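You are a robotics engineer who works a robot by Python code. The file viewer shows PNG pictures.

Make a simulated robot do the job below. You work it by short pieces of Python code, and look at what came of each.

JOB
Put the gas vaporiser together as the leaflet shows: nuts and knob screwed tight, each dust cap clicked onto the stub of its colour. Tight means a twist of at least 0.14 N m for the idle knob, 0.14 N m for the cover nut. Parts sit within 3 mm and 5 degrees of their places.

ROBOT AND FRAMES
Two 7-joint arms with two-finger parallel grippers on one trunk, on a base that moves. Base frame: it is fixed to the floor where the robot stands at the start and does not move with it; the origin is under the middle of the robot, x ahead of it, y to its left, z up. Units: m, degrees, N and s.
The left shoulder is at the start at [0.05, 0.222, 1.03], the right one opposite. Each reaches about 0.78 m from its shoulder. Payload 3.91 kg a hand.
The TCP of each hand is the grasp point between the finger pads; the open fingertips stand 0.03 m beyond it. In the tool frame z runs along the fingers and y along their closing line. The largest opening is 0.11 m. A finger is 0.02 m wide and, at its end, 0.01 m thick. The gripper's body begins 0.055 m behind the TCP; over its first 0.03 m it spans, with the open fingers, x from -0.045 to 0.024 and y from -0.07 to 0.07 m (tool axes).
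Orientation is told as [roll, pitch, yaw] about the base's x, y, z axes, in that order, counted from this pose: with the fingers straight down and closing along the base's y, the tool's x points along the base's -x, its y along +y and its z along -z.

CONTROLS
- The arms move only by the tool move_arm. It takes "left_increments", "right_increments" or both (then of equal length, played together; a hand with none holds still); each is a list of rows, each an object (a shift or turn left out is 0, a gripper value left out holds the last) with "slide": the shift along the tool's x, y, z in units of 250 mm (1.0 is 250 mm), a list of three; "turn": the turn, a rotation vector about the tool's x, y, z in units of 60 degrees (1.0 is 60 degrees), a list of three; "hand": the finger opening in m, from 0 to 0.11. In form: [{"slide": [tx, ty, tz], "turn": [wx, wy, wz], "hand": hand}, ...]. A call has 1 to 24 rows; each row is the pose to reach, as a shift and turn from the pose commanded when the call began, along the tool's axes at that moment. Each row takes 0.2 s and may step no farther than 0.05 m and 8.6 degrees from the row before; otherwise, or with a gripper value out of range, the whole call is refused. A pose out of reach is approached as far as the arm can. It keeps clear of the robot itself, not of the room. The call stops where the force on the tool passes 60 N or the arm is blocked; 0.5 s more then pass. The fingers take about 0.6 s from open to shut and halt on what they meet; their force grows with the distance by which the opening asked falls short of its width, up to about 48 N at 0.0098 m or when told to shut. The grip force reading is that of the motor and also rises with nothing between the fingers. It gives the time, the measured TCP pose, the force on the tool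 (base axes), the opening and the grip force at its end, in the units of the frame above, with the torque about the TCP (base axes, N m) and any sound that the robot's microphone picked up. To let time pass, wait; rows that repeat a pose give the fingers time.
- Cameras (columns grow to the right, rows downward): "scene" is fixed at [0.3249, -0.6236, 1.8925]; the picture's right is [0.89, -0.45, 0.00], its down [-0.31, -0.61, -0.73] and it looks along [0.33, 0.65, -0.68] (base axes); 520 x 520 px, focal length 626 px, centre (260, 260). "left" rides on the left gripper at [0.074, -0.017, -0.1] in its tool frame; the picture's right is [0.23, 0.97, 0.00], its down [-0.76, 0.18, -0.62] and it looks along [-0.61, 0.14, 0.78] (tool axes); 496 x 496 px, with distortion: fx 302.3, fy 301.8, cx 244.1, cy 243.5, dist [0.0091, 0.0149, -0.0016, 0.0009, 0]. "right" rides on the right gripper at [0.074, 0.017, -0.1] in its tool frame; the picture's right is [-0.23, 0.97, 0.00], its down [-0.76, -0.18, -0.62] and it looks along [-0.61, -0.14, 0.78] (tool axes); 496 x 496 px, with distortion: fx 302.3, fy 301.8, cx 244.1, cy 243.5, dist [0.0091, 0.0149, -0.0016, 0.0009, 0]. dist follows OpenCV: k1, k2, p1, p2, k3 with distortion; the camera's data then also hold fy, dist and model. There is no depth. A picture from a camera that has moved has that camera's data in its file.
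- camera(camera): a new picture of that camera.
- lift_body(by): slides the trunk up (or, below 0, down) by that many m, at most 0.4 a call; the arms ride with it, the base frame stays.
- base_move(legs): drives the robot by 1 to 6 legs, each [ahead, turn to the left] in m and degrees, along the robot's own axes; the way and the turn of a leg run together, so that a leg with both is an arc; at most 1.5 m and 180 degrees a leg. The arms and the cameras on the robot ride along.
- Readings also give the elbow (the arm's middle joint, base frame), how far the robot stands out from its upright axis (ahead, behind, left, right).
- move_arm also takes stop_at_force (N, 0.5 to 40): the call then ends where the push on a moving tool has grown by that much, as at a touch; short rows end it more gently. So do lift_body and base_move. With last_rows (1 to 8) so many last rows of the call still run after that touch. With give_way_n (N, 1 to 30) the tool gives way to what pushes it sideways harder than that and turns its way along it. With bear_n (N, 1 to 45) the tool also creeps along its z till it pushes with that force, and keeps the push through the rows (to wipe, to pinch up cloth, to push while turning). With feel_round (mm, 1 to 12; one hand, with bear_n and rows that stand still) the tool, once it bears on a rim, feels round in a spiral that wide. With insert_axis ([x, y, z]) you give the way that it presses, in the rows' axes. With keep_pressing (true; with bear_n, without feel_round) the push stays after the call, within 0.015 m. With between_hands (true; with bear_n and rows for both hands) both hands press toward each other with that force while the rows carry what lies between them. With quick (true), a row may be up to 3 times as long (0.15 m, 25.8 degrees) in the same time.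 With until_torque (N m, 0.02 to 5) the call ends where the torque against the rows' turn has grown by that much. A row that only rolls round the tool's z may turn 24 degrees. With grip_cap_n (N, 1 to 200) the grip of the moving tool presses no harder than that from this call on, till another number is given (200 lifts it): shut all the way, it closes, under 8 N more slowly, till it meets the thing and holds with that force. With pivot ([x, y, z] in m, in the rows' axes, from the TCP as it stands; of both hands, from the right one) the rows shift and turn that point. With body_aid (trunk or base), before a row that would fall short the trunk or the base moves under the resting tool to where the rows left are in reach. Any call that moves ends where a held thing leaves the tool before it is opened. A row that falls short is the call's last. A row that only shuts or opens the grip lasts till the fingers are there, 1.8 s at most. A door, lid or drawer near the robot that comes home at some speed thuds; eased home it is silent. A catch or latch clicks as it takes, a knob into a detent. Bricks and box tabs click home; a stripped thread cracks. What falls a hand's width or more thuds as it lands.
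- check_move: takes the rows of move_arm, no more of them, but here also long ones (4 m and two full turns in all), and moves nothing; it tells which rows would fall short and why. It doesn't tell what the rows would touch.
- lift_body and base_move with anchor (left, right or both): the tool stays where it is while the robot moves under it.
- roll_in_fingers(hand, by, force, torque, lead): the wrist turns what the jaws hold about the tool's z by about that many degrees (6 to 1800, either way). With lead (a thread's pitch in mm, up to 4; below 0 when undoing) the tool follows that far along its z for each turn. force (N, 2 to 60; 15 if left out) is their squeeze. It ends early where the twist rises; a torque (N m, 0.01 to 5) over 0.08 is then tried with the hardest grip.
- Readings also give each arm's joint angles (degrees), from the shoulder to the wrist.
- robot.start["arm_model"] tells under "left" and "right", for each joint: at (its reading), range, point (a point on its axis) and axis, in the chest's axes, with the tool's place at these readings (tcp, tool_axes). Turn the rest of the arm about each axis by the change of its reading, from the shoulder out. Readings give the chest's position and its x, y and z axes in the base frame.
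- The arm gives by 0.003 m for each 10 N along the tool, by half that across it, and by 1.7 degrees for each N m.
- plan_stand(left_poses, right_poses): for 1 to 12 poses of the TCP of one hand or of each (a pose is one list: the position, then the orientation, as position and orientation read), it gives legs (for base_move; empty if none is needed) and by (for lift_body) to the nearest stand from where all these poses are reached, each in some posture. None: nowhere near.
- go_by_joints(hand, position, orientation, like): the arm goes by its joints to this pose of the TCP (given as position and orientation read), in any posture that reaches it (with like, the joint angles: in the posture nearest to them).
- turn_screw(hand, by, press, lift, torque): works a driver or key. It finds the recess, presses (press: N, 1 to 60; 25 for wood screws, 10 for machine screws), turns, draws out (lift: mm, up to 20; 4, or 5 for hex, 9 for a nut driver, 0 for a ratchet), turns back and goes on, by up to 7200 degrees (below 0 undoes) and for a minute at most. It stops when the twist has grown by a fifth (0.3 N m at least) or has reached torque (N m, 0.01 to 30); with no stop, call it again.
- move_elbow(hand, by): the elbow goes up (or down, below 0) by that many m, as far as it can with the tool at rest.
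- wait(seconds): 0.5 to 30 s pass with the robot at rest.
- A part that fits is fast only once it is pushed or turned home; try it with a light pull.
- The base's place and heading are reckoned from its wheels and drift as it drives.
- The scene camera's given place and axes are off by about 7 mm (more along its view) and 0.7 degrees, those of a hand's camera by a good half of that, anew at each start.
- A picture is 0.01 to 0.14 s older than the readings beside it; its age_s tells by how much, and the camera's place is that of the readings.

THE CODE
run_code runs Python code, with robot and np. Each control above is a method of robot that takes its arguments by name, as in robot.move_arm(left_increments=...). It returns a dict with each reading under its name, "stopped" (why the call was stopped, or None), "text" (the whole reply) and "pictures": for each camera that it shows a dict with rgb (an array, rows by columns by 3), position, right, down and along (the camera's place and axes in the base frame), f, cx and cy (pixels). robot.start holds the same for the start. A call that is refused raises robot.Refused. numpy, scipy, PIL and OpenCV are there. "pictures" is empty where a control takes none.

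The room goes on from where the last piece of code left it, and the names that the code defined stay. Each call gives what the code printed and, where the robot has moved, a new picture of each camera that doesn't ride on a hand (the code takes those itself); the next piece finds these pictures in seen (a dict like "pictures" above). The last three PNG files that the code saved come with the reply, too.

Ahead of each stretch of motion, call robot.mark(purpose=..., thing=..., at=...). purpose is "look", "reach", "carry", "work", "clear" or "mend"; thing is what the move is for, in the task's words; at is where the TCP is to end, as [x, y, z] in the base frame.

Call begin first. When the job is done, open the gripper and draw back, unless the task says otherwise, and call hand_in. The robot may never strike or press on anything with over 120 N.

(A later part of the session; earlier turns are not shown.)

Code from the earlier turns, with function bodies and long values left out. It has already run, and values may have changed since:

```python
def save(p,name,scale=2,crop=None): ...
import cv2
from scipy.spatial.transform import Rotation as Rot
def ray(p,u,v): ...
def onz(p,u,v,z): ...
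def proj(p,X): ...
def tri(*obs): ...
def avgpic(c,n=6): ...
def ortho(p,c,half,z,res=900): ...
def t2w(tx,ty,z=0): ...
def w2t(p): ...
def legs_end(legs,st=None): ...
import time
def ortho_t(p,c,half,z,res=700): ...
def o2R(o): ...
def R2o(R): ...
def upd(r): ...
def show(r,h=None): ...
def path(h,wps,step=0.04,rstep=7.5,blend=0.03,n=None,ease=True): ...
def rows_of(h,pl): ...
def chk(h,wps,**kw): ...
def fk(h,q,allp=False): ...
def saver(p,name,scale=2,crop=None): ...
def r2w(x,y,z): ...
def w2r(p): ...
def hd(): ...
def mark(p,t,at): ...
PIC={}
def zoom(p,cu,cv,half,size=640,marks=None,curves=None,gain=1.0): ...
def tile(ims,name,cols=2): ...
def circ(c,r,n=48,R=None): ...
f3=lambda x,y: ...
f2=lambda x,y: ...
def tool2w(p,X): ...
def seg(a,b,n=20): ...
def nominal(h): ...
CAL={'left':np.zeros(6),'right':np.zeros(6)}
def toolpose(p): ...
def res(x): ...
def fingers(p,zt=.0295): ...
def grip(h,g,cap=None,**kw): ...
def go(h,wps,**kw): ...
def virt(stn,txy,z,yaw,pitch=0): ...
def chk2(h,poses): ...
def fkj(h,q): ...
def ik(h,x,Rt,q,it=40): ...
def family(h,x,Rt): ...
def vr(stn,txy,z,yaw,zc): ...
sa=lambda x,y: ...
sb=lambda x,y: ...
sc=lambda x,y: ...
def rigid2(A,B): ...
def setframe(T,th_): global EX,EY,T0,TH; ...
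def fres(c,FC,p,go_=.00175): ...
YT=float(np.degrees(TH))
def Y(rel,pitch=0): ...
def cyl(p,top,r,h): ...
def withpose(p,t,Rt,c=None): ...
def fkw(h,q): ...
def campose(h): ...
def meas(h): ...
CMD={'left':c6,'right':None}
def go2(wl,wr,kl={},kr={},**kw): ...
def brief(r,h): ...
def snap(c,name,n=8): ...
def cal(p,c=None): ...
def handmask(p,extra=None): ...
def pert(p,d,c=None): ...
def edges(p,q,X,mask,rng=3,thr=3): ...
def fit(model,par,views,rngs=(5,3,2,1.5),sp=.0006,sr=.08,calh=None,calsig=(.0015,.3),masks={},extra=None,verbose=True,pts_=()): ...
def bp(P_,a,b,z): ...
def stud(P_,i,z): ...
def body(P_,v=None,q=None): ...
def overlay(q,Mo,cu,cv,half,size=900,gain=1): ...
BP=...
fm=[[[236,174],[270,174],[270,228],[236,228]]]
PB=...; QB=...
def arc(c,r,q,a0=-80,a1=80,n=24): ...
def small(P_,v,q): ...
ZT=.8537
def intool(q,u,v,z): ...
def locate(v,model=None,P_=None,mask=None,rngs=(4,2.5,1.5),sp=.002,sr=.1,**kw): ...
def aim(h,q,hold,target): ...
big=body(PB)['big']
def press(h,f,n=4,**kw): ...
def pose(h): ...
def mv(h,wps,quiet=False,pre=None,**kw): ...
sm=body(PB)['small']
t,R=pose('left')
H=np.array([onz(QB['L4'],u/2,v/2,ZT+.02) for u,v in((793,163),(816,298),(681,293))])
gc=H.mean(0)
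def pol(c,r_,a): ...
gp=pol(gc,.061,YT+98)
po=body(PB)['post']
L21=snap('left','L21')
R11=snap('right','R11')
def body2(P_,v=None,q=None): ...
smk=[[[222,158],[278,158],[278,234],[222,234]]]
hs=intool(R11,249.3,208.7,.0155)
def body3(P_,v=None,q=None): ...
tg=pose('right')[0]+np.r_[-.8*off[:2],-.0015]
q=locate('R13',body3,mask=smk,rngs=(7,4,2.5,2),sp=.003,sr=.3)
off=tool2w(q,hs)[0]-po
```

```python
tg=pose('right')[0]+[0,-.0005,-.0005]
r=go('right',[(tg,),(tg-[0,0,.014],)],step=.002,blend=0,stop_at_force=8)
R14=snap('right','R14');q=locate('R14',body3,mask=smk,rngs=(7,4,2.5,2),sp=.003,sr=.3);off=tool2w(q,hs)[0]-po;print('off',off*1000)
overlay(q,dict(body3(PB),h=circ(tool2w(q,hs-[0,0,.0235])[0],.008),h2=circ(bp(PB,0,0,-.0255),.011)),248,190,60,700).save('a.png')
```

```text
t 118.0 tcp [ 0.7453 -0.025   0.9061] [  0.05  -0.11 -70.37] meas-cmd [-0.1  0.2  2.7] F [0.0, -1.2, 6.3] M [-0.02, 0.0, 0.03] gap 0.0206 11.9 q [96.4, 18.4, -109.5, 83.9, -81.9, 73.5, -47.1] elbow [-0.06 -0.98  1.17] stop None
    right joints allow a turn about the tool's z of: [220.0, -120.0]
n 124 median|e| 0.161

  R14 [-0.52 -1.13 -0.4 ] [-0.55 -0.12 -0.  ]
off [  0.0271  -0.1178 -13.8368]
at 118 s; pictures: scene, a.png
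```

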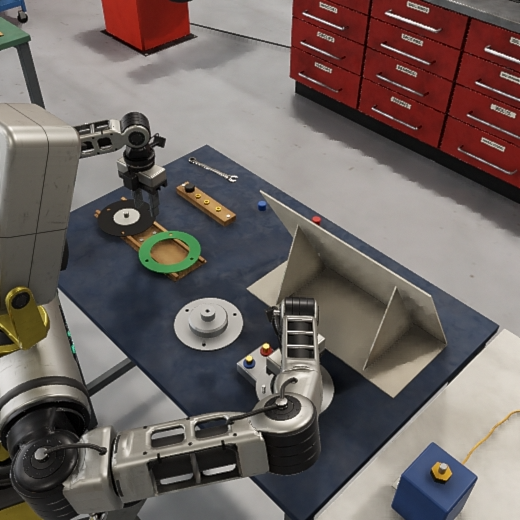

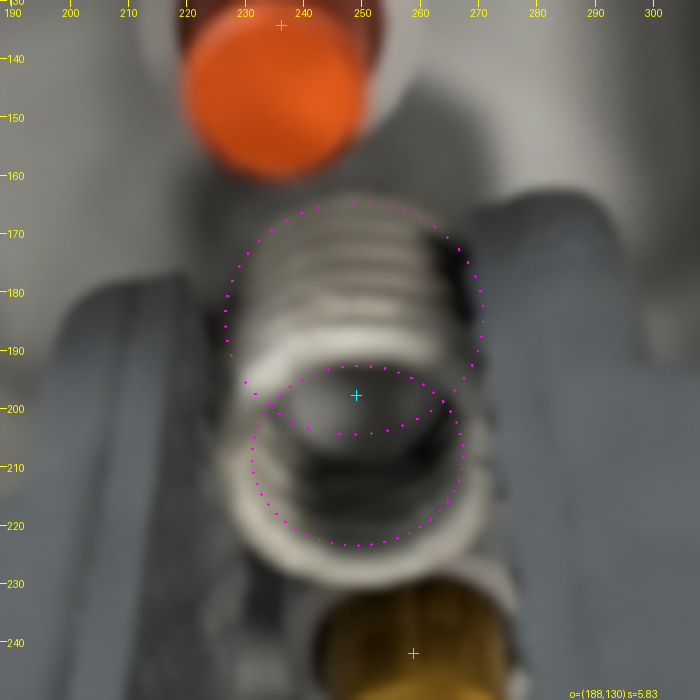

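```python
t,R=pose('right');pk=t2w(-.03,-1.0,1.06);mark('clear','spring',pk)
r=go('right',[(t+[0,0,.09],),(pk,Y(55,-25))],pre=[([0,0,.003],None),([0,0,.003],.029)],blend=.025)
R15=snap('right','R15');save(R15,'a.png',2.5,(0,0,496,340))
def disc(P_,pre,z=0):
    c=np.array([P_[pre+'x'],P_[pre+'y'],P_[pre+'z']+z]);o={pre+'out':circ(c,P_[pre+'R'],120)}
    for i in range(3):
        h=pol(c,P_['Rs'],P_[pre+'a']+120*i);o[f'{pre}h{i}']=h;o[f'{pre}hc{i}']=circ(h,P_[pre+'hr'],20)
    return c,o
def flat(P_,v,q):
    c,o=disc(P_,'g');o['gin']=circ(c,P_['gr'],90)
    c,o2=disc(P_,'d');o.update(o2);o['dw']=circ(c+[0,0,P_['dwz']],P_['dwr'],60);o['dp']=c+[0,0,P_['dpz']];o['dpc']=circ(o['dp'],P_['dpr'],24)
    c,o2=disc(P_,'c');o2.pop('cout');o.update(o2);o['cb']=c+[0,0,P_['cbz']]
    d=q['position']-c;a=np.degrees(np.arctan2(d[1],d[0]));o['cout']=arc(c,P_['cR'],q,100,260,50)
    return o
dc=onz(L21,178/2.5,146/2.5,ZT+.036);dh=onz(L21,353/2.5,353/2.5,ZT+.02);print(w2t(dc),np.degrees(np.arctan2(*(dh-dc)[1::-1]))-YT,np.linalg.norm((dh-dc)[:2]))
Hc=np.array([onz(QB['L4'],u/2,v/2,ZT+.005) for u,v in((370,120),(523,159),(427,272))]);cc=Hc.mean(0);ca=np.degrees(np.arctan2(*(Hc-cc)[:,1::-1].T));print(w2t(cc),np.linalg.norm(Hc-cc,axis=1),ca-YT)
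FP=dict(Rs=(.062,0),gx=(gc[0],.005),gy=(gc[1],.005),gz=(ZT+.02,.005),gR=(.075,.002),gr=(.048,.002),ga=(YT+49.3,3),ghr=(.005,.001),
 dx=(dc[0],.005),dy=(dc[1],.005),dz=(ZT+.02,.005),dR=(.075,.001),da=(np.degrees(np.arctan2(*(dh-dc)[1::-1])),5),dhr=(.005,.001),dwz=(.002,.002),dwr=(.033,.003),dpz=(.016,.005),dpr=(.005,.002),
 cx=(cc[0],.005),cy=(cc[1],.005),cz=(ZT+.005,.004),cR=(.075,.001),ca=(ca[1],4),chr=(.005,.001),cbz=(.04,.01))
pp=[('L4','gh0',(408,149),.7),('L4','gh1',(396.5,81.5),.7),('L4','gh2',(340.5,146.5),.7),('L21','gh0',(292,73.6),.7),('L21','gh1',(277.6,208),.7),('L21','gh2',(401.4,152.4),.7),
('L21','dh0',(141.2,141.2),.7),('L4','dh0',(489.5,80),1),('L4','dh1',(483.5,151),1),('L21','dp',(71.2,58.4),.7),
('L4','ch0',(261.5,79.5),.7),('L4','ch1',(185,60),.7),('L4','ch2',(213.5,136),.7),('L21','ch0',(418.3,273.2),.7),('L4','cb',(218.3,101),.7),('L21','cb',(491,309.3),.8)]
PIC['L4']=cal(PIC['L4'])
PF,QF,c_=fit(flat,FP,['L4','L21'],rngs=(0,6,3,2,1.5),pts_=pp,calh='left',calsig=(.0005,.12))
tile([overlay(QF['L21'],flat(PF,'L21',QF['L21']),248,160,248,1100)],'b.png')
```

```text
t 122.9 tcp [ 0.6651 -0.2122  1.0423] [  7.05 -20.57  37.34]  F [0.0, -0.9, -0.5] M [0.0, 0.0, 0.01] gap 0.0294 0.1 q [99.1, 72.9, -86.1, 118.8, -77.4, 78.4, -172.7] elbow [-0.31 -1.1   1.17] stop None
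    right hand out of reach, approached as far as the arm can: row 7 (row 7: joint 7 at its end (1 is at the shoulder); short by 0.004 m and 2.0 degrees)
    right joints allow a turn about the tool's z of: [340.0, 0.0]
[ 0.2409 -0.1303  0.8897] -134.60997522418893 0.06074358750174371
[ 0.1575 -0.5429  0.8587] [0.0621 0.0622 0.062 ] [-140.4332   99.4048  -20.5654]
n 943 median|e| 0.108
gx=0.6582±0.0005; gy=0.4687±0.0005; gz=0.8686±0.0007; gR=0.0751±0.0001; gr=0.0478±0.0001; ga=69.1355±0.1482; ghr=0.0045±0.0001; dx=0.5988±0.0007; dy=0.6386±0.0006; dz=0.8683±0.0008; dR=0.0751±0.0001; da=-116.0950±0.1957; dhr=0.0045±0.0001; dwz=0.0019±0.0002; dwr=0.0329±0.0001; dpz=0.0184±0.0003; dpr=0.0058±0.0001; cx=0.6628±0.0007; cy=0.2217±0.0005; cz=0.8586±0.0009; cR=0.0752±0.0002; ca=119.1438±0.1819; chr=0.0044±0.0001; cbz=0.0390±0.0008
  L4 [ 0.26  0.26 -0.31] [-0.01  0.01  0.03]
  L21 [-0.27 -0.29  0.46] [ 0.01  0.01 -0.05]
cal [ 5.84 -4.89 -8.62] [-0.11 -0.27  0.29] sd [0.42 0.4  0.49] [0.08 0.08 0.1 ]
at 123 s; pictures: scene, a.png, b.png
```

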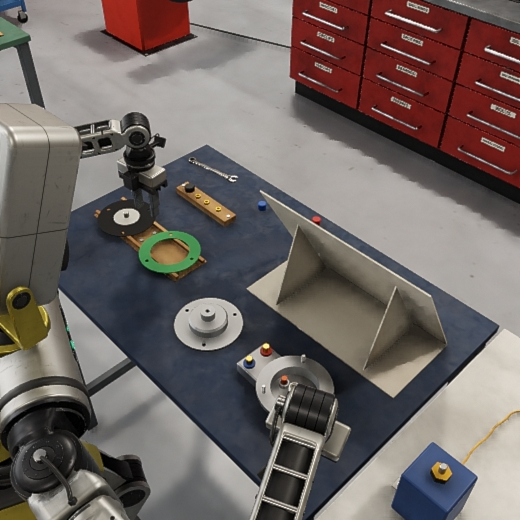

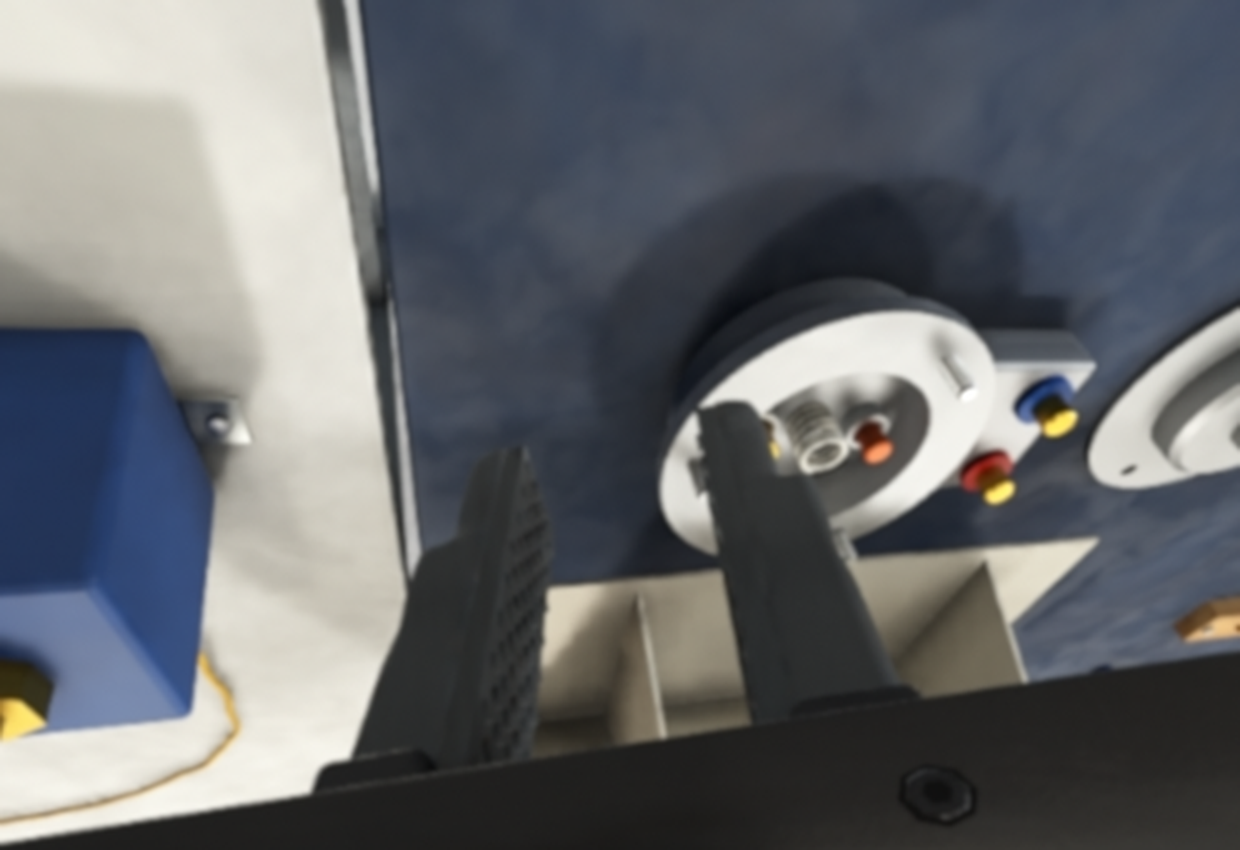

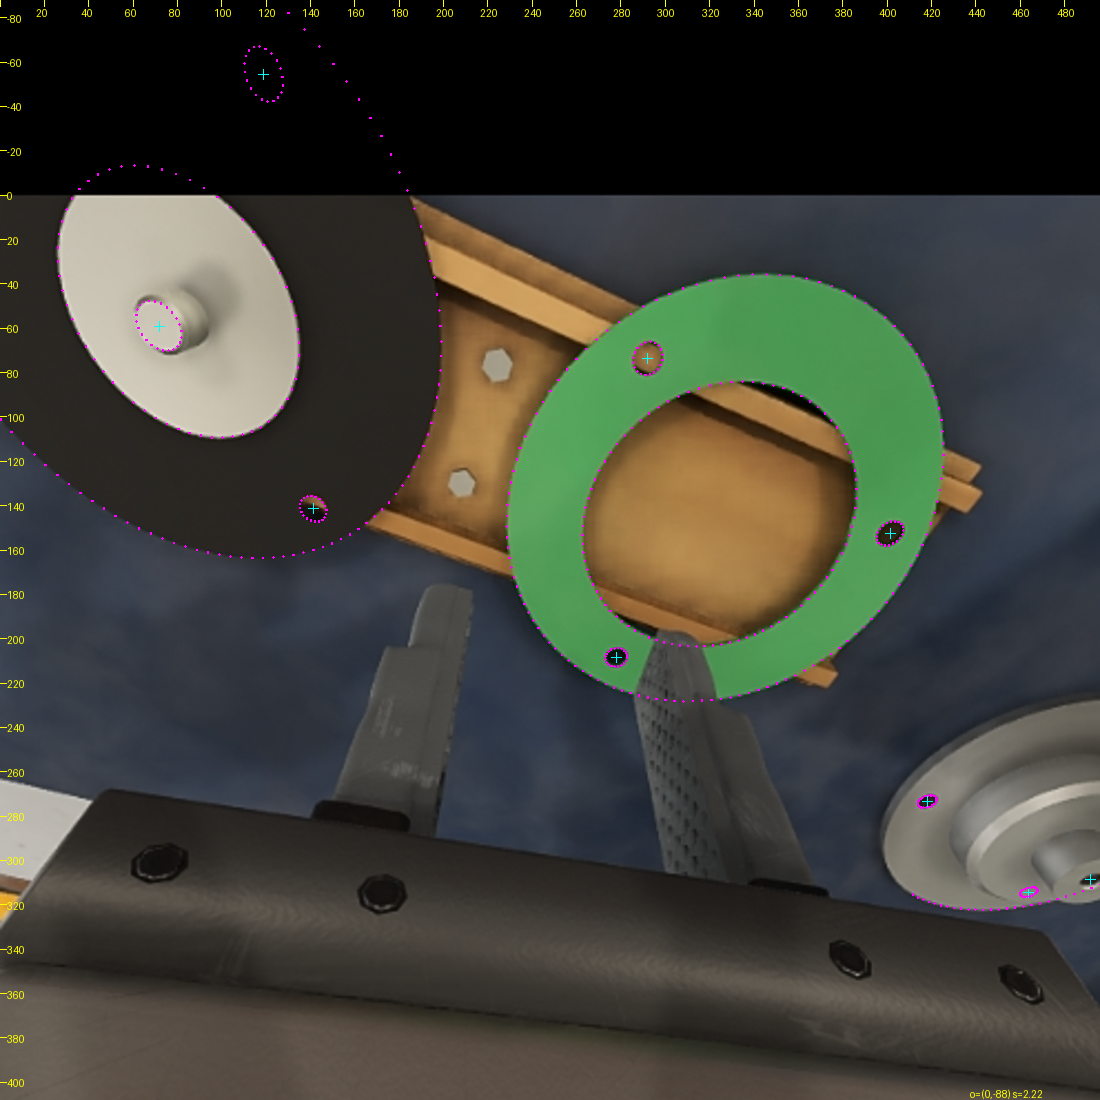

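```python
CAL['left']=c_
gc=np.array([PF['gx'],PF['gy'],PF['gz']]);gp=pol(gc,.061,YT+98)
tg=gp-Y(-172)@np.array([0,-.0006,.0255]);mark('reach','gasket',tg)
r=go('left',[(tg+[0,0,.018],Y(-172),.04)],step=.035)
def gask(P_,v=None,q=None):
    c,o=disc(P_,'g');o['gin']=circ(c,P_['gr'],90);return o
L22=snap('left','L22');q=locate('L22',gask,PF,rngs=(6,3,2,1.5));print('grasp point in tool',q['R'].T@(gp-q['tcp'])*1000)
overlay(q,gask(PF),320,180,170).save('a.png')
```

```text
t 124.1 tcp [0.6321 0.5209 0.917 ] [  -0.2    -0.06 -152.34] meas-cmd [ 2.  -1.3  4.9] F [0.1, 0.6, -1.1] M [0.01, -0.01, 0.0] gap 0.0418 0.0 q [65.9, 88.8, -73.4, 100.1, 88.1, -82.9, -140.2] elbow [-0.02 -0.12  1.14] stop None
    left joints allow a turn about the tool's z of: [30.0, -310.0]
n 240 median|e| 0.121

  L22 [-0.4  -0.45  0.6 ] [ 0.08 -0.03 -0.01]
grasp point in tool [-0.6102 -2.6409 49.0067]
at 124 s; pictures: scene, a.png
```

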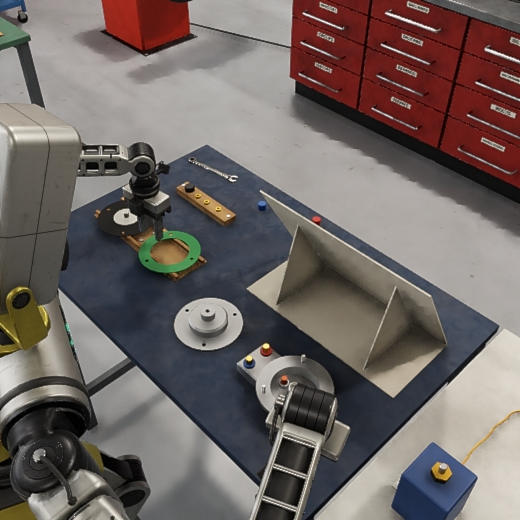

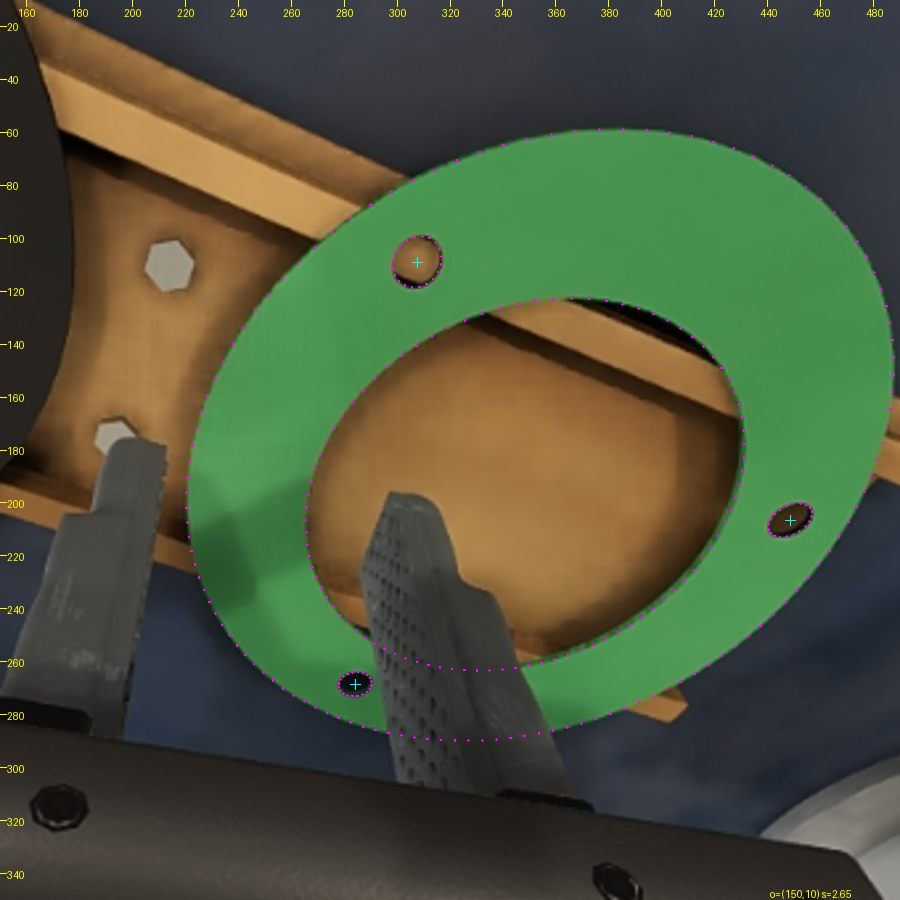

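```python
tg=aim('left',q,[0,-.0006,.025],gp)
r=go('left',[(tg+[0,0,.012],None,.036),(tg,)],step=.008,blend=.003,stop_at_force=4)
L23=snap('left','L23');q=locate('L23',gask,PF,rngs=(6,3,2,1.5));g_=q['R'].T@(gp-q['tcp'])*1000;print('grasp point in tool',g_)
if abs(g_[1])<3 and 23<g_[2]<26.8: r=grip('left',0.0,20)
L24=snap('left','L24');q=locate('L24',gask,PF,rngs=(6,3,2,1.5),sr=1);print('grasp point in tool',q['R'].T@(gp-q['tcp'])*1000)
overlay(q,gask(PF),330,190,170).save('a.png')
```

```text
t 125.7 tcp [0.6301 0.5244 0.8923] [  -0.22    0.   -152.32] meas-cmd [1.6 0.6 4.2] F [-0.6, 0.1, -0.3] M [-0.01, 0.01, -0.01] gap 0.0375 0.0 q [63.2, 88.4, -75.2, 98.9, 87.2, -78.4, -140.8] elbow [-0.02 -0.12  1.14] stop None
    left joints allow a turn about the tool's z of: [30.0, -310.0]
n 182 median|e| 0.148

  L23 [-0.03 -0.67  0.28] [ 0.05  0.02 -0.03]
grasp point in tool [-0.7002  0.8752 23.9574]
t 126.9 tcp [0.6301 0.5242 0.8923] [  -0.22    0.   -152.35] meas-cmd [1.5 0.4 4.2] F [1.7, -0.6, -0.3] M [-0.01, 0.05, 0.03] gap 0.025 17.7 q [63.2, 88.4, -75.2, 99.0, 87.2, -78.4, -140.8] elbow [-0.02 -0.12  1.14] stop None
    left_mean force: [-0.06, -0.02, 0.05]
    left joints allow a turn about the tool's z of: [30.0, -310.0]
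n 85 median|e| 0.555

  L24 [-2.99 -1.63 -0.63] [-1.21 -0.75  2.55]
grasp point in tool [ 2.4227  0.7847 23.0813]
at 127 s; pictures: scene, a.png
```

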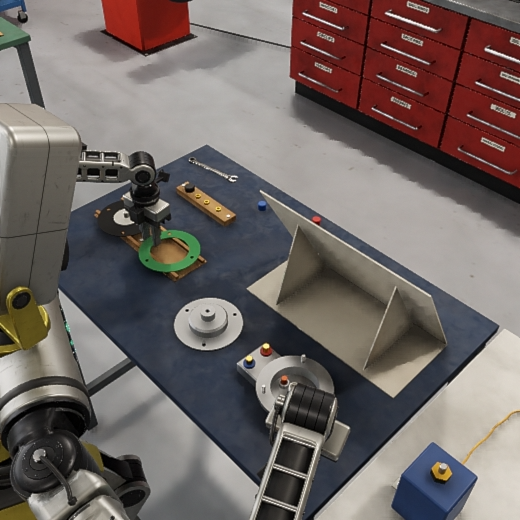

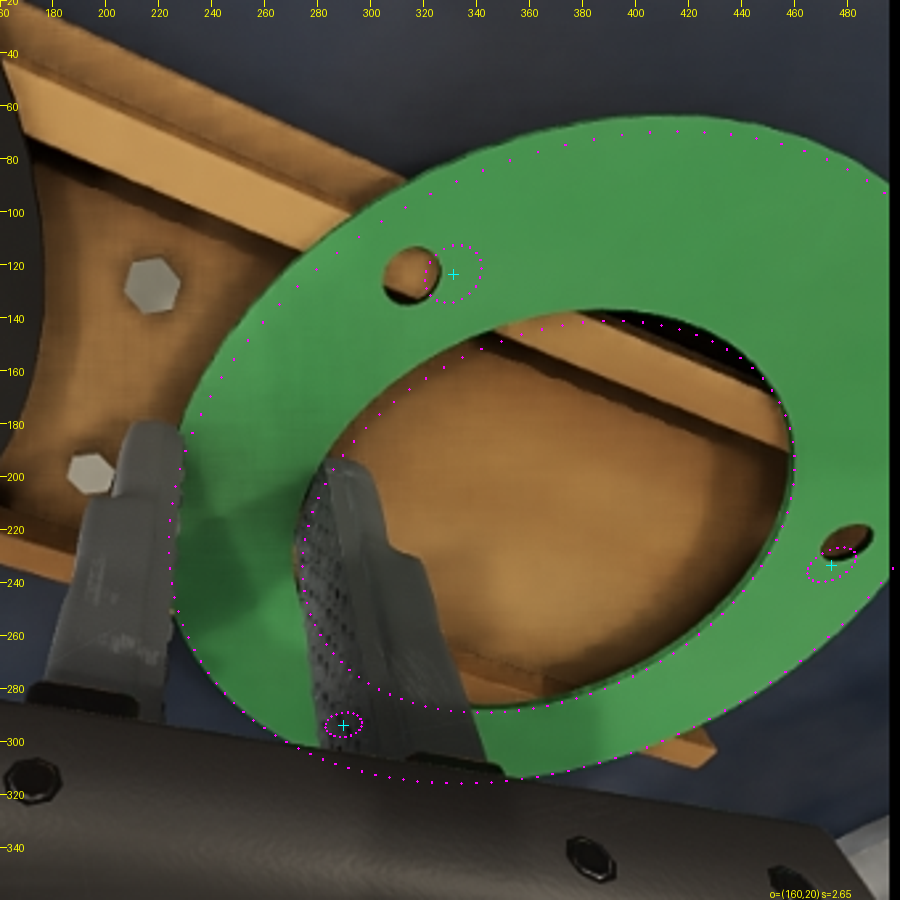

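```python
def heldframe(P_,q):
    Rl=np.diag([1.,-1,-1])@Rot.from_euler('xy',[P_['ta'],P_['tb']],degrees=True).as_matrix()@Rot.from_euler('z',P_['ha'],degrees=True).as_matrix()
    return tool2w(q,[P_['hx'],P_['hy'],P_['hz']])[0],q['R']@Rl
def heldg(P_,v,q):
    c,Rg=heldframe(P_,q);o={'out':circ(c,.0751,120,Rg),'in':circ(c,.0478,90,Rg)}
    for i in range(3):
        h=c+Rg@pol([0,0,0],.062,120*i);o[f'h{i}']=h;o[f'hc{i}']=circ(h,.0045,20,Rg)
    return o
a=intool(L24,315.8,124,.0245);b=intool(L24,479.5,224.5,.0245);m_=(a+b)/2;d=(b-a)/np.linalg.norm(b-a);c0=m_+.031*np.array([-d[1],d[0],0]);print(a,b,np.linalg.norm(a-b),c0)
HG=dict(hx=(c0[0],.003),hy=(c0[1],.003),hz=(.0245,.003),ta=(0,2),tb=(0,2),ha=(np.degrees(np.arctan2(-(a-c0)[1],(a-c0)[0])),3))
PH,QH,_=fit(heldg,HG,['L24'],rngs=(5,3,2,1.5),sp=1e-6,sr=1e-4)
t,R=pose('left');mark('carry','gasket',bp(PB,.01,.06,.035))
r=go('left',[(t+[0,0,.06],)],step=.025)
L25=snap('left','L25')
PH,QH,_=fit(heldg,{k:(PH[k],HG[k][1]) for k in HG},['L25'],rngs=(8,5,3,2,1.5),sp=1e-6,sr=1e-4)
overlay(L25,heldg(PH,0,L25),330,190,170).save('a.png')
```

```text
[0.0463 0.0167 0.0245] [0.0158 0.1203 0.0245] 0.1080147200385731 [0.0013 0.0598 0.0245]
n 157 median|e| 0.132
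hx=0.0013±0.0001; hy=0.0594±0.0001; hz=0.0237±0.0001; ta=-0.3550±0.0938; tb=0.1052±0.1318; ha=43.7162±0.0751
  L24 [ 0. -0. -0.] [-0. -0.  0.]
t 128.1 tcp [0.6302 0.5228 0.9536] [  -0.21    0.02 -152.39] meas-cmd [ 1.7 -1.   5.5] F [0.5, -0.3, 0.1] M [-0.01, -0.02, -0.03] gap 0.025 18.5 q [67.9, 89.7, -68.9, 100.6, 89.5, -89.2, -140.7] elbow [-0.03 -0.12  1.15] stop None
    left joints allow a turn about the tool's z of: [30.0, -310.0]
n 148 median|e| 0.172
hx=0.0014±0.0001; hy=0.0593±0.0001; hz=0.0236±0.0002; ta=-0.3712±0.1018; tb=0.0843±0.1370; ha=43.7026±0.0739
  L25 [ 0. -0.  0.] [-0.  0. -0.]
at 128 s; pictures: scene, a.png
```

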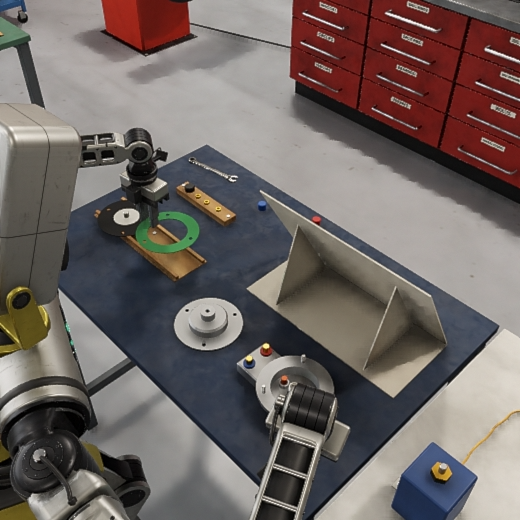

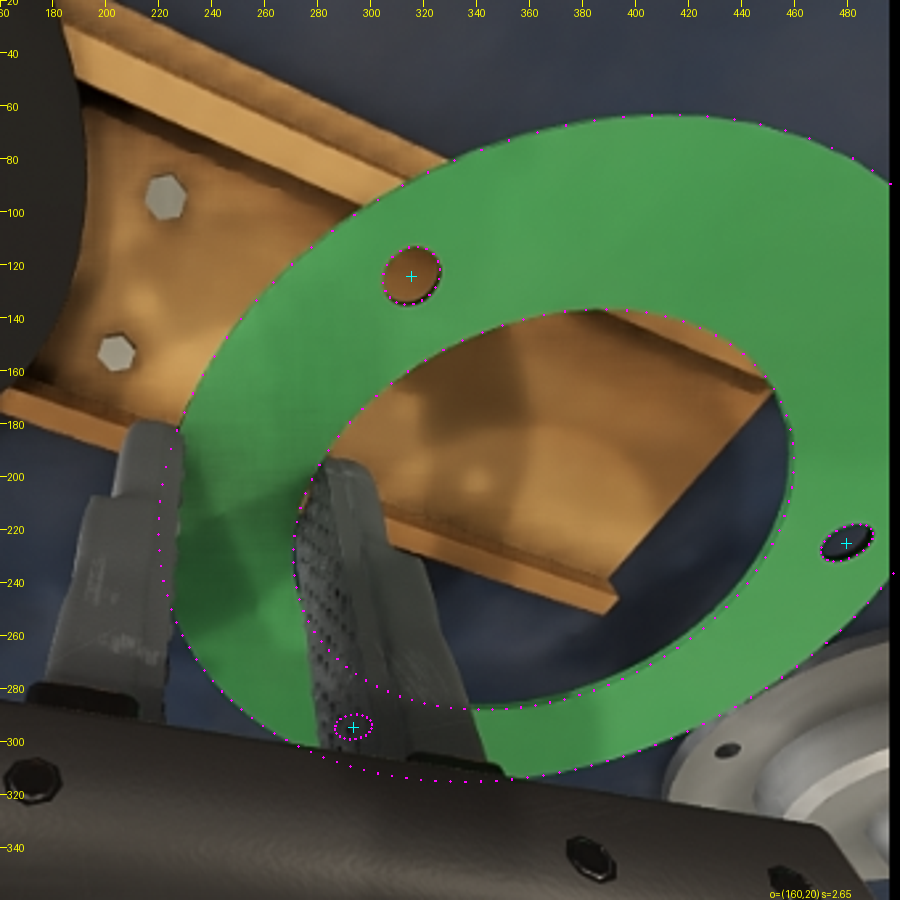

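```python
def arc(c,r,q,a0=-80,a1=80,n=24,R=np.eye(3)):
    d=R.T@(q['position']-c);a=np.arctan2(d[1],d[0])+np.radians(np.linspace(a0,a1,n))
    X=np.array(c)+np.c_[r*np.cos(a),r*np.sin(a),0*a]@R.T;return np.vstack([X,X[-2:0:-1]+1e-7])
def heldg(P_,v,q):
    c,Rg=heldframe(P_,q);o={'out':arc(c,.075,q,70,290,50,Rg),'out2':arc(c-Rg[:,2]*P_['th'],.075,q,-30,30,20,Rg),'in':arc(c,.048,q,-60,60,30,Rg),'in2':arc(c-Rg[:,2]*P_['th'],.048,q,90,270,30,Rg)}
    for i in range(3):
        h=c+Rg@pol([0,0,0],.062,120*i);o[f'h{i}']=h;o[f'hc{i}']=arc(h,P_['hr'],q,-80,80,12,Rg)
    return o
HG.update(th=(.002,.0005),hr=(.0047,.0003))
PH,QH,_=fit(heldg,{k:(PH.get(k,HG[k][0]),HG[k][1]) for k in HG},['L25'],rngs=(2,1.5),sp=1e-6,sr=1e-4)
def place_pose(PH,c,ang):
    """tool pose that puts the held disc's top centre at c, level, hole 0 at world angle ang"""
    hc,Rl=heldframe(PH,{'tcp':np.zeros(3),'R':np.eye(3)});Rt=Rot.from_euler('z',ang,degrees=True).as_matrix()@Rl.T
    return np.array(c)-Rt@hc,Rt
def disc_off(PH,q,ang0):
    c,Rg=heldframe(PH,q);i0=int(round((ang0-30)/120))
    for i in range(3): print('  hole',i,'- stud top',((c+Rg@pol([0,0,0],.062,120*i)-stud(PB,(i0+i)%3,PB['hs']))*1000).round(2))
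    print('  centre',((c-bp(PB,0,0,PB['hs']))*1000).round(2),'rot',(Rot.from_matrix(Rg).as_euler('xyz',degrees=True)-[0,0,(PB['yaw']+ang0+180)%360-180]).round(2))
def aim6(h,q,tp,gain=1):
    t,R=pose(h);d=tp[0]-q['tcp'];d[:2]*=gain
    return t+d,Rot.from_rotvec(gain*Rot.from_matrix(tp[1]@q['R'].T).as_rotvec()).as_matrix()@R
PB['Rs']=.062
tp=place_pose(PH,bp(PB,0,0,PB['hs']+.03),PB['yaw']+30);print(tp[0],R2o(tp[1]))
t,R=pose('left')
W=[(.5*(t+tp[0])+[0,0,.02],Y(-183)),(tp[0]-[0,0,.002],tp[1])];chk('left',W)
r=go('left',W,step=.035)
L26=snap('left','L26')
overlay(L26,dict(body2(PB)),300,170,195).save('a.png')
```

```text
n 196 median|e| 0.073
hx=0.0012±0.0001; hy=0.0595±0.0001; hz=0.0236±0.0001; ta=-0.2762±0.0826; tb=0.0628±0.0908; ha=43.7472±0.0711; th=0.0022±0.0001; hr=0.0046±0.0001
  L25 [ 0.  0. -0.] [-0.  0.  0.]
[0.7403 0.0308 0.9666] [  -0.2762    0.0628 -176.274 ]
rows 14
every row is in reach
t 131.7 tcp [0.7419 0.0293 0.9672] [  -0.49    0.35 -176.13] meas-cmd [ 1.6 -1.5  2.7] F [-0.1, -0.1, 0.5] M [0.01, -0.01, 0.0] gap 0.025 18.3 q [82.3, 8.4, -77.7, 77.0, 79.4, -99.4, -108.5] elbow [ 0.13 -0.47  1.12] stop None
    left joints allow a turn about the tool's z of: [60.0, -280.0]
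at 132 s; pictures: scene, a.png
```

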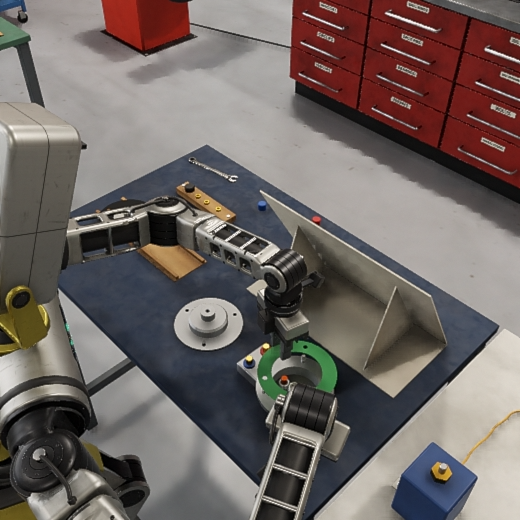

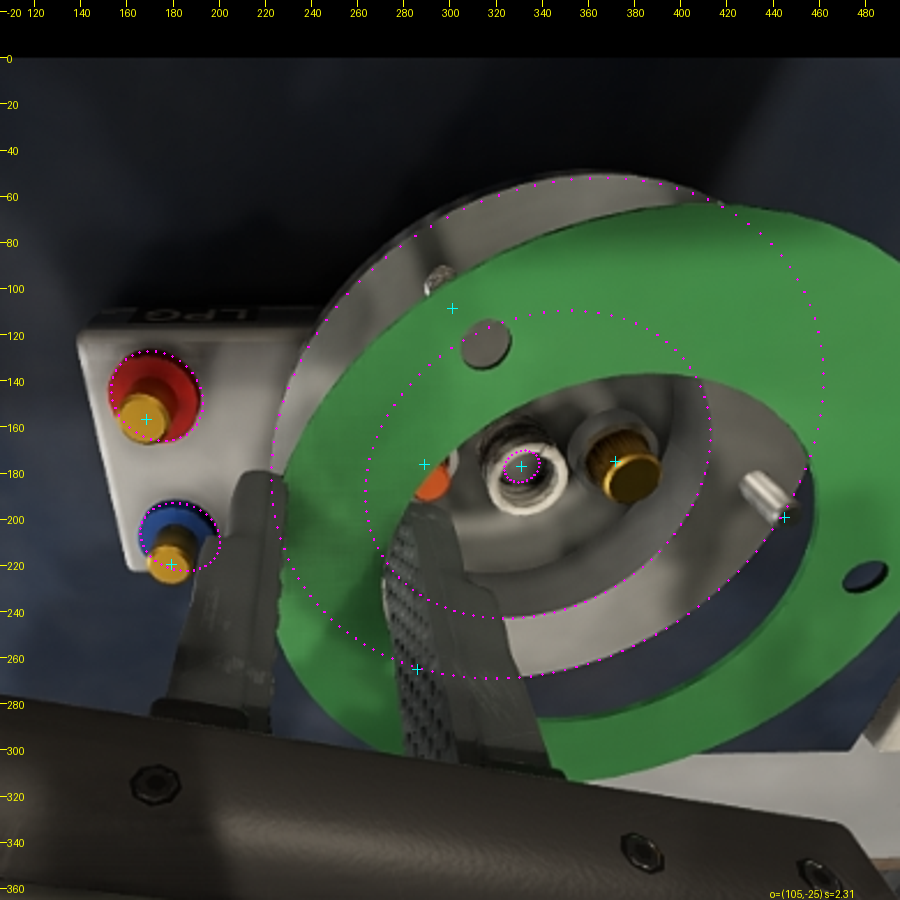

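```python
_hm=handmask
def handmask(p,extra=None):
    m=_hm(p,extra)
    if 'occ' in p: m[p['occ']]=0
    return m
def greenocc(p,k=5):
    a=p['rgb'].astype(int);g=(a[...,1]>a[...,0]+15)&(a[...,1]>a[...,2]+15)
    p['occ']=cv2.dilate(g.astype(np.uint8),np.ones((k,k),np.uint8))>0
def bodyf(P_,v,q):
    c=bp(P_,0,0,0);o=body(P_)
    o['out']=arc(c,P_['R1'],q,60,300,60);o['outn']=arc(c,P_['R1'],q,-55,55,20)
    if v not in('L4','L9','L10'):
        for k in('bigo','bigi'): o.pop(k)
    if v not in('L4','L10','L11','L14','L17'):
        for k in('smo','smi'): o.pop(k)
    if v not in('L4','L10','L11','L14'): o.pop('postc')
    for k in('blue','red'):
        o[k+'top']=circ(o[k],P_['tr'],24);o[k+'ring']=arc(o[k]-[0,0,P_['hr']],P_['rr'],q,-130,130,18)
    for i in range(3): o[f'st{i}']=circ(o[f'stud{i}'],P_['str'],16)
    return o
greenocc(L26)
vs=['L4','L9','L10','L11','L14','L17','L26']
for v in vs: PIC[v]=cal(PIC[v])
B2={k:(PB[k],BP[k][1]) for k in BP};B2.update(R1=(.075,.0001),R2=(.048,.0001),Rs=(.062,.0001),tr=(.006,.001),str=(.003,.0005),da1=(0,.3),da2=(0,.3))
t0=time.time()
PB2,QB2,c_=fit(bodyf,B2,vs,rngs=(3,2,1.5),masks={v:fm for v in('L9','L10','L11','L17')},calh='left',calsig=(.0007,.2),sp=.0008,sr=.06);print(time.time()-t0)
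q=QB2['L26'];Mo=bodyf(PB2,'L26',q)
tile([overlay(QB2[v],bodyf(PB2,v,QB2[v]),*proj(QB2[v],Mo[k])[0],hf_,400,1.2) for v,k,hf_ in(('L26','red',30),('L26','blue',30),('L26','stud2',15),('L11','stud1',25),('L14','stud2',15),('L17','stud0',15),('L17','stud1',15),('L10','stud0',15),('L9','red',30))],'a.png',3)
```

```text
n 2206 median|e| 0.106
x=0.7459±0.0005; y=-0.0284±0.0004; z=0.8942±0.0008; yaw=17.6219±0.1412; R1=0.0751±0.0001; R2=0.0480±0.0000; s=0.0290±0.0001; ds=0.0161±0.0002; ds2=0.0161±0.0002; dp=0.0130±0.0002; sx=0.0230±0.0000; sy=0.1071±0.0001; sz=0.0062±0.0003; hr=0.0189±0.0003; rr=0.0127±0.0000; Rs=0.0620±0.0001; hs=0.0201±0.0001; bo=0.0121±0.0001; bi=0.0095±0.0001; so=0.0100±0.0000; si=0.0075±0.0000; pr=0.0052±0.0000; tr=0.0059±0.0000; str=0.0030±0.0000; da1=-0.0529±0.0755; da2=0.0973±0.1427
  L4 [ 0.24  0.02 -0.84] [0.03 0.   0.01]
  L9 [-0.24  0.45 -0.02] [0.01 0.   0.03]
  L10 [ 0.1   0.17 -0.07] [ 0.    0.01 -0.  ]
  L11 [-0.11  0.4   0.16] [-0.01  0.02  0.01]
  L14 [ 0.17 -1.12  0.11] [-0.03  0.01 -0.  ]
  L17 [0.18 0.31 0.85] [ 0.01  0.   -0.04]
  L26 [-0.35 -0.23 -0.18] [-0.02 -0.01  0.  ]
cal [ 5.51 -4.58 -8.62] [-0.01 -0.26  0.18] sd [0.41 0.4  0.7 ] [0.05 0.09 0.11]
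12.279768705368042
at 132 s; pictures: a.png
```

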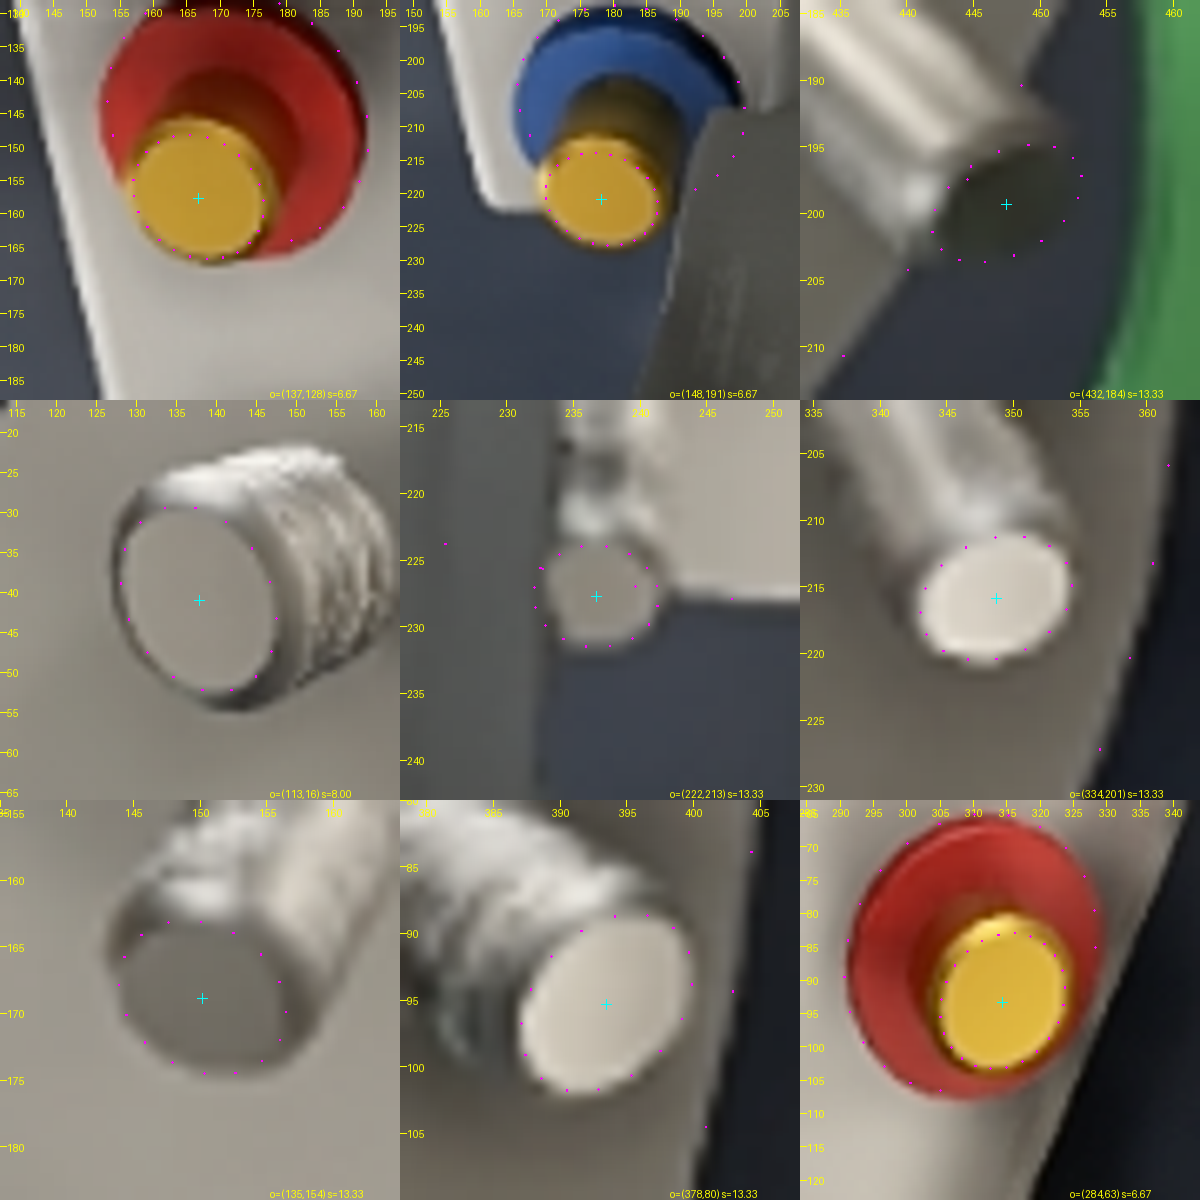

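```python
CAL['left']=c_;PB=dict(PB2,da1=0,da2=0);L26=PIC['L26']=cal(PIC['L26'])
def refit(model,PH,sig,v,rngs=(3,2,1.5),**kw):
    p=PIC[v];occ=p.pop('occ',None)
    P_,_,_=fit(model,{k:(PH[k],sig[k][1]) for k in sig},[v],rngs=rngs,sp=1e-6,sr=1e-4,**kw)
    if occ is not None: p['occ']=occ
    return P_
PH=refit(heldg,PH,HG,'L26');q=locate('L26',bodyf);disc_off(PH,q,30)
tg=aim6('left',q,place_pose(PH,bp(PB,0,0,PB['hs']+.0055),PB['yaw']+30),.7)
r=go('left',[(tg[0]+[0,0,.01],tg[1]),(tg[0],)],step=.012,blend=.004)
L27=snap('left','L27');PH=refit(heldg,PH,HG,'L27');greenocc(L27);q=locate('L27',bodyf);disc_off(PH,q,30)
Mo=dict(bodyf(PB,'L27',q))
tile([overlay(q,Mo,300,190,195,700),overlay(q,Mo,316,122,20,700,1.3),overlay(q,Mo,476,222,20,700,1.3)],'a.png')
```

```text
n 196 median|e| 0.077
hx=0.0012±0.0001; hy=0.0596±0.0001; hz=0.0238±0.0001; ta=-0.1421±0.0805; tb=0.0588±0.1071; ha=43.8138±0.0689; th=0.0021±0.0001; hr=0.0046±0.0001
  L26 [ 0. -0. -0.] [-0. -0.  0.]
n 205 median|e| 0.116

  L26 [-0.39 -0.21 -0.2 ] [-0.03 -0.03  0.01]
  hole 0 - stud top [ 0.97 -1.7  28.96]
  hole 1 - stud top [ 1.07 -1.8  28.25]
  hole 2 - stud top [ 1.11 -1.66 28.22]
  centre [ 1.05 -1.72 28.48] rot [ 0.01 -0.45  0.07]
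t 132.8 tcp [0.7393 0.0309 0.9443] [  -0.18    0.1  -176.17] meas-cmd [-0.3 -1.3  3. ] F [0.2, -0.4, -0.1] M [0.06, -0.05, -0.03] gap 0.025 18.3 q [79.8, 9.2, -78.7, 77.9, 77.9, -97.3, -108.5] elbow [ 0.13 -0.46  1.1 ] stop None
    left joints allow a turn about the tool's z of: [60.0, -290.0]
n 195 median|e| 0.129
hx=0.0012±0.0001; hy=0.0598±0.0001; hz=0.0239±0.0002; ta=-0.1546±0.0905; tb=-0.0169±0.1234; ha=43.8323±0.0822; th=0.0021±0.0001; hr=0.0047±0.0001
  L27 [-0.  0. -0.] [-0. -0.  0.]
n 152 median|e| 0.232

  L27 [-0.02  0.39 -0.44] [-0.01  0.06  0.03]
  hole 0 - stud top [-1.45  0.19  5.49]
  hole 1 - stud top [-1.34  0.09  5.37]
  hole 2 - stud top [-1.3   0.23  5.42]
  centre [-1.37  0.17  5.42] rot [-0.02 -0.06  0.07]
at 133 s; pictures: scene, a.png
```

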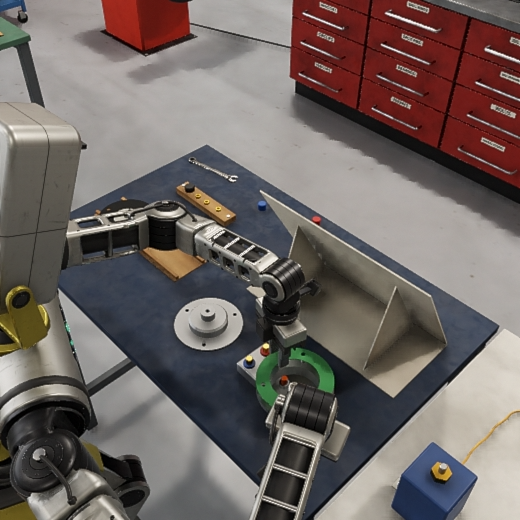

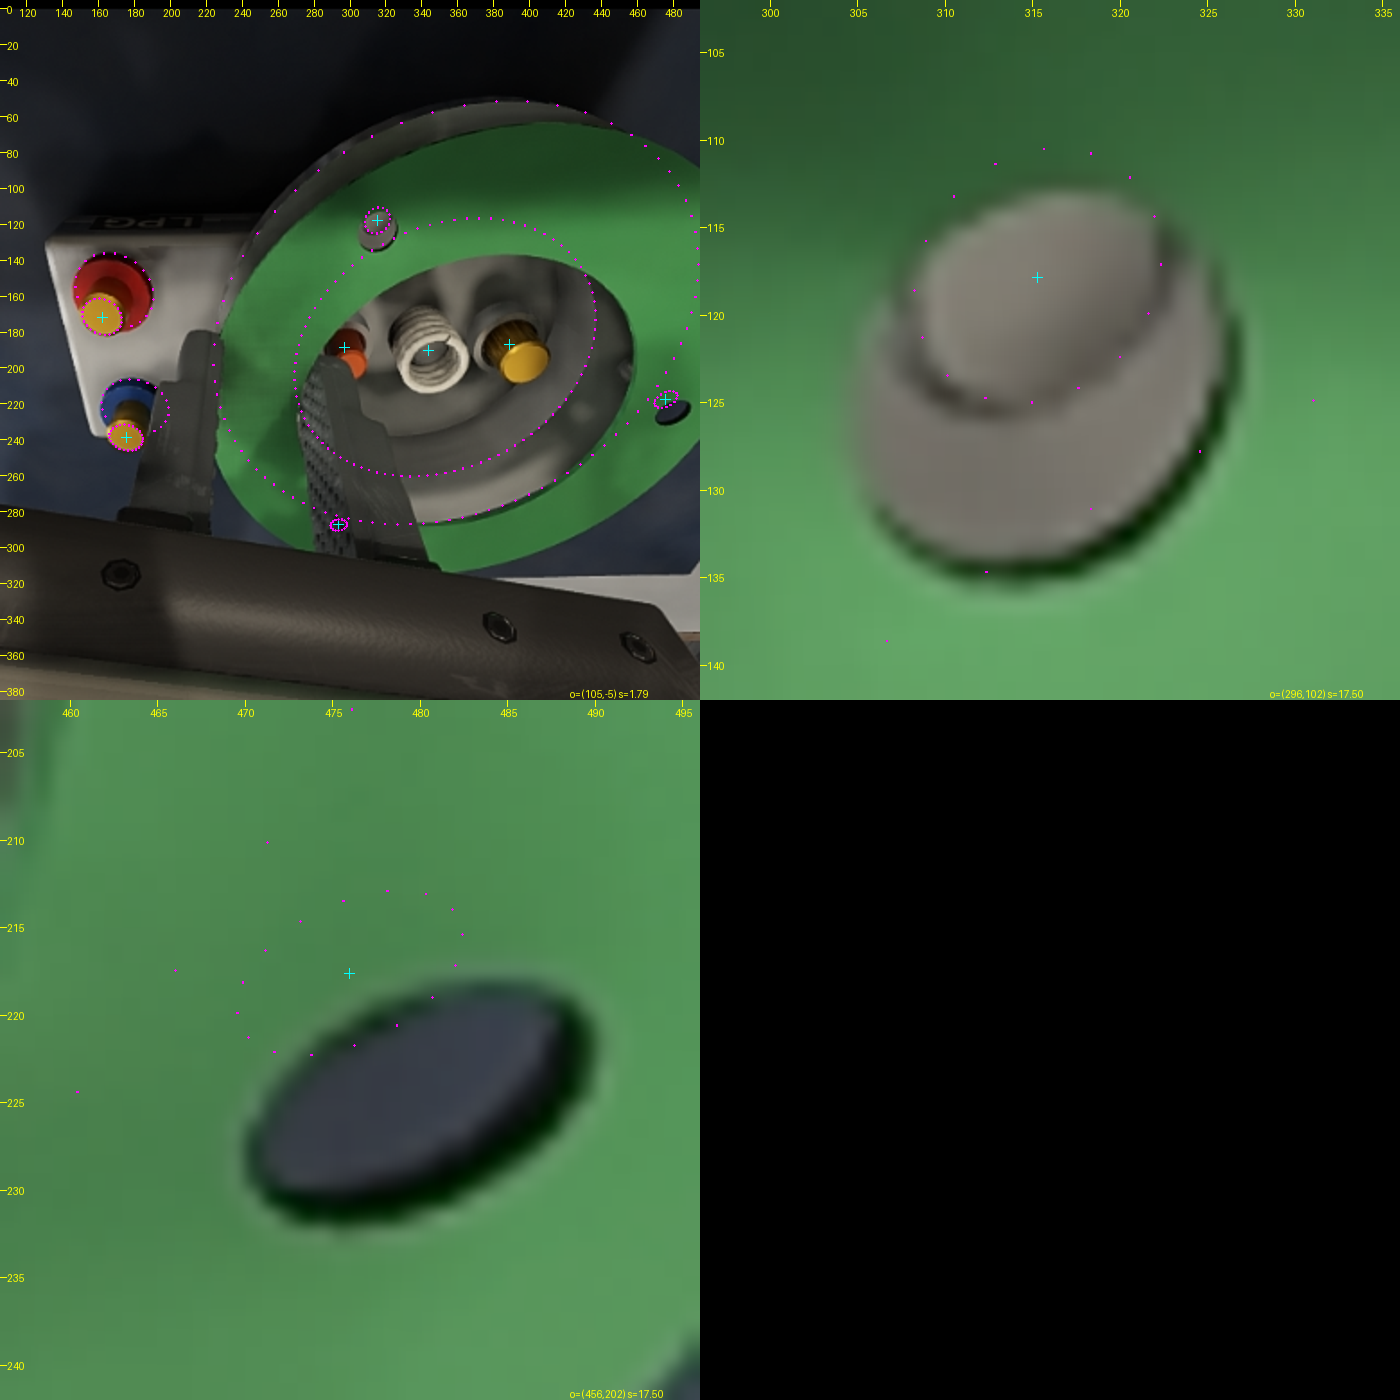

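```python
t,R=pose('left');tg=t+[.0011,-.0001,-.0015]
r=go('left',[(tg,),(tg-[0,0,.017],)],step=.002,blend=0,stop_at_force=3.5)
L28=snap('left','L28');PH2=refit(heldg,PH,HG,'L28',rngs=(6,3,2,1.5));greenocc(L28);q=locate('L28',bodyf);disc_off(PH2,q,30)
Mo=dict(bodyf(PB,'L28',q))
tile([overlay(q,Mo,300,190,195,700),overlay(q,heldg(PH2,0,q),400,180,100,700,1.3)],'a.png')
```

```text
t 135.2 tcp [0.7411 0.031  0.9257] [  -0.2     0.07 -176.14] meas-cmd [ 0.4 -1.   3. ] F [-0.1, 0.0, -0.1] M [0.03, 0.01, 0.02] gap 0.025 18.4 q [78.1, 9.1, -79.6, 77.0, 76.5, -95.6, -109.1] elbow [ 0.13 -0.47  1.09] stop None
    left joints allow a turn about the tool's z of: [60.0, -290.0]
n 191 median|e| 0.185
hx=0.0010±0.0001; hy=0.0598±0.0001; hz=0.0242±0.0002; ta=-0.1306±0.1020; tb=0.6233±0.1755; ha=44.0494±0.0892; th=0.0005±0.0002; hr=0.0040±0.0001
  L28 [-0.  0. -0.] [0. 0. 0.]
n 134 median|e| 0.272

  L28 [-0.36 -0.22  0.47] [0.02 0.02 0.01]
  hole 0 - stud top [ -0.31  -0.18 -12.87]
  hole 1 - stud top [ -0.07  -0.69 -11.86]
  hole 2 - stud top [  0.25  -0.23 -12.73]
  centre [ -0.04  -0.37 -12.49] rot [0.46 0.35 0.3 ]
at 135 s; pictures: scene, a.png
```

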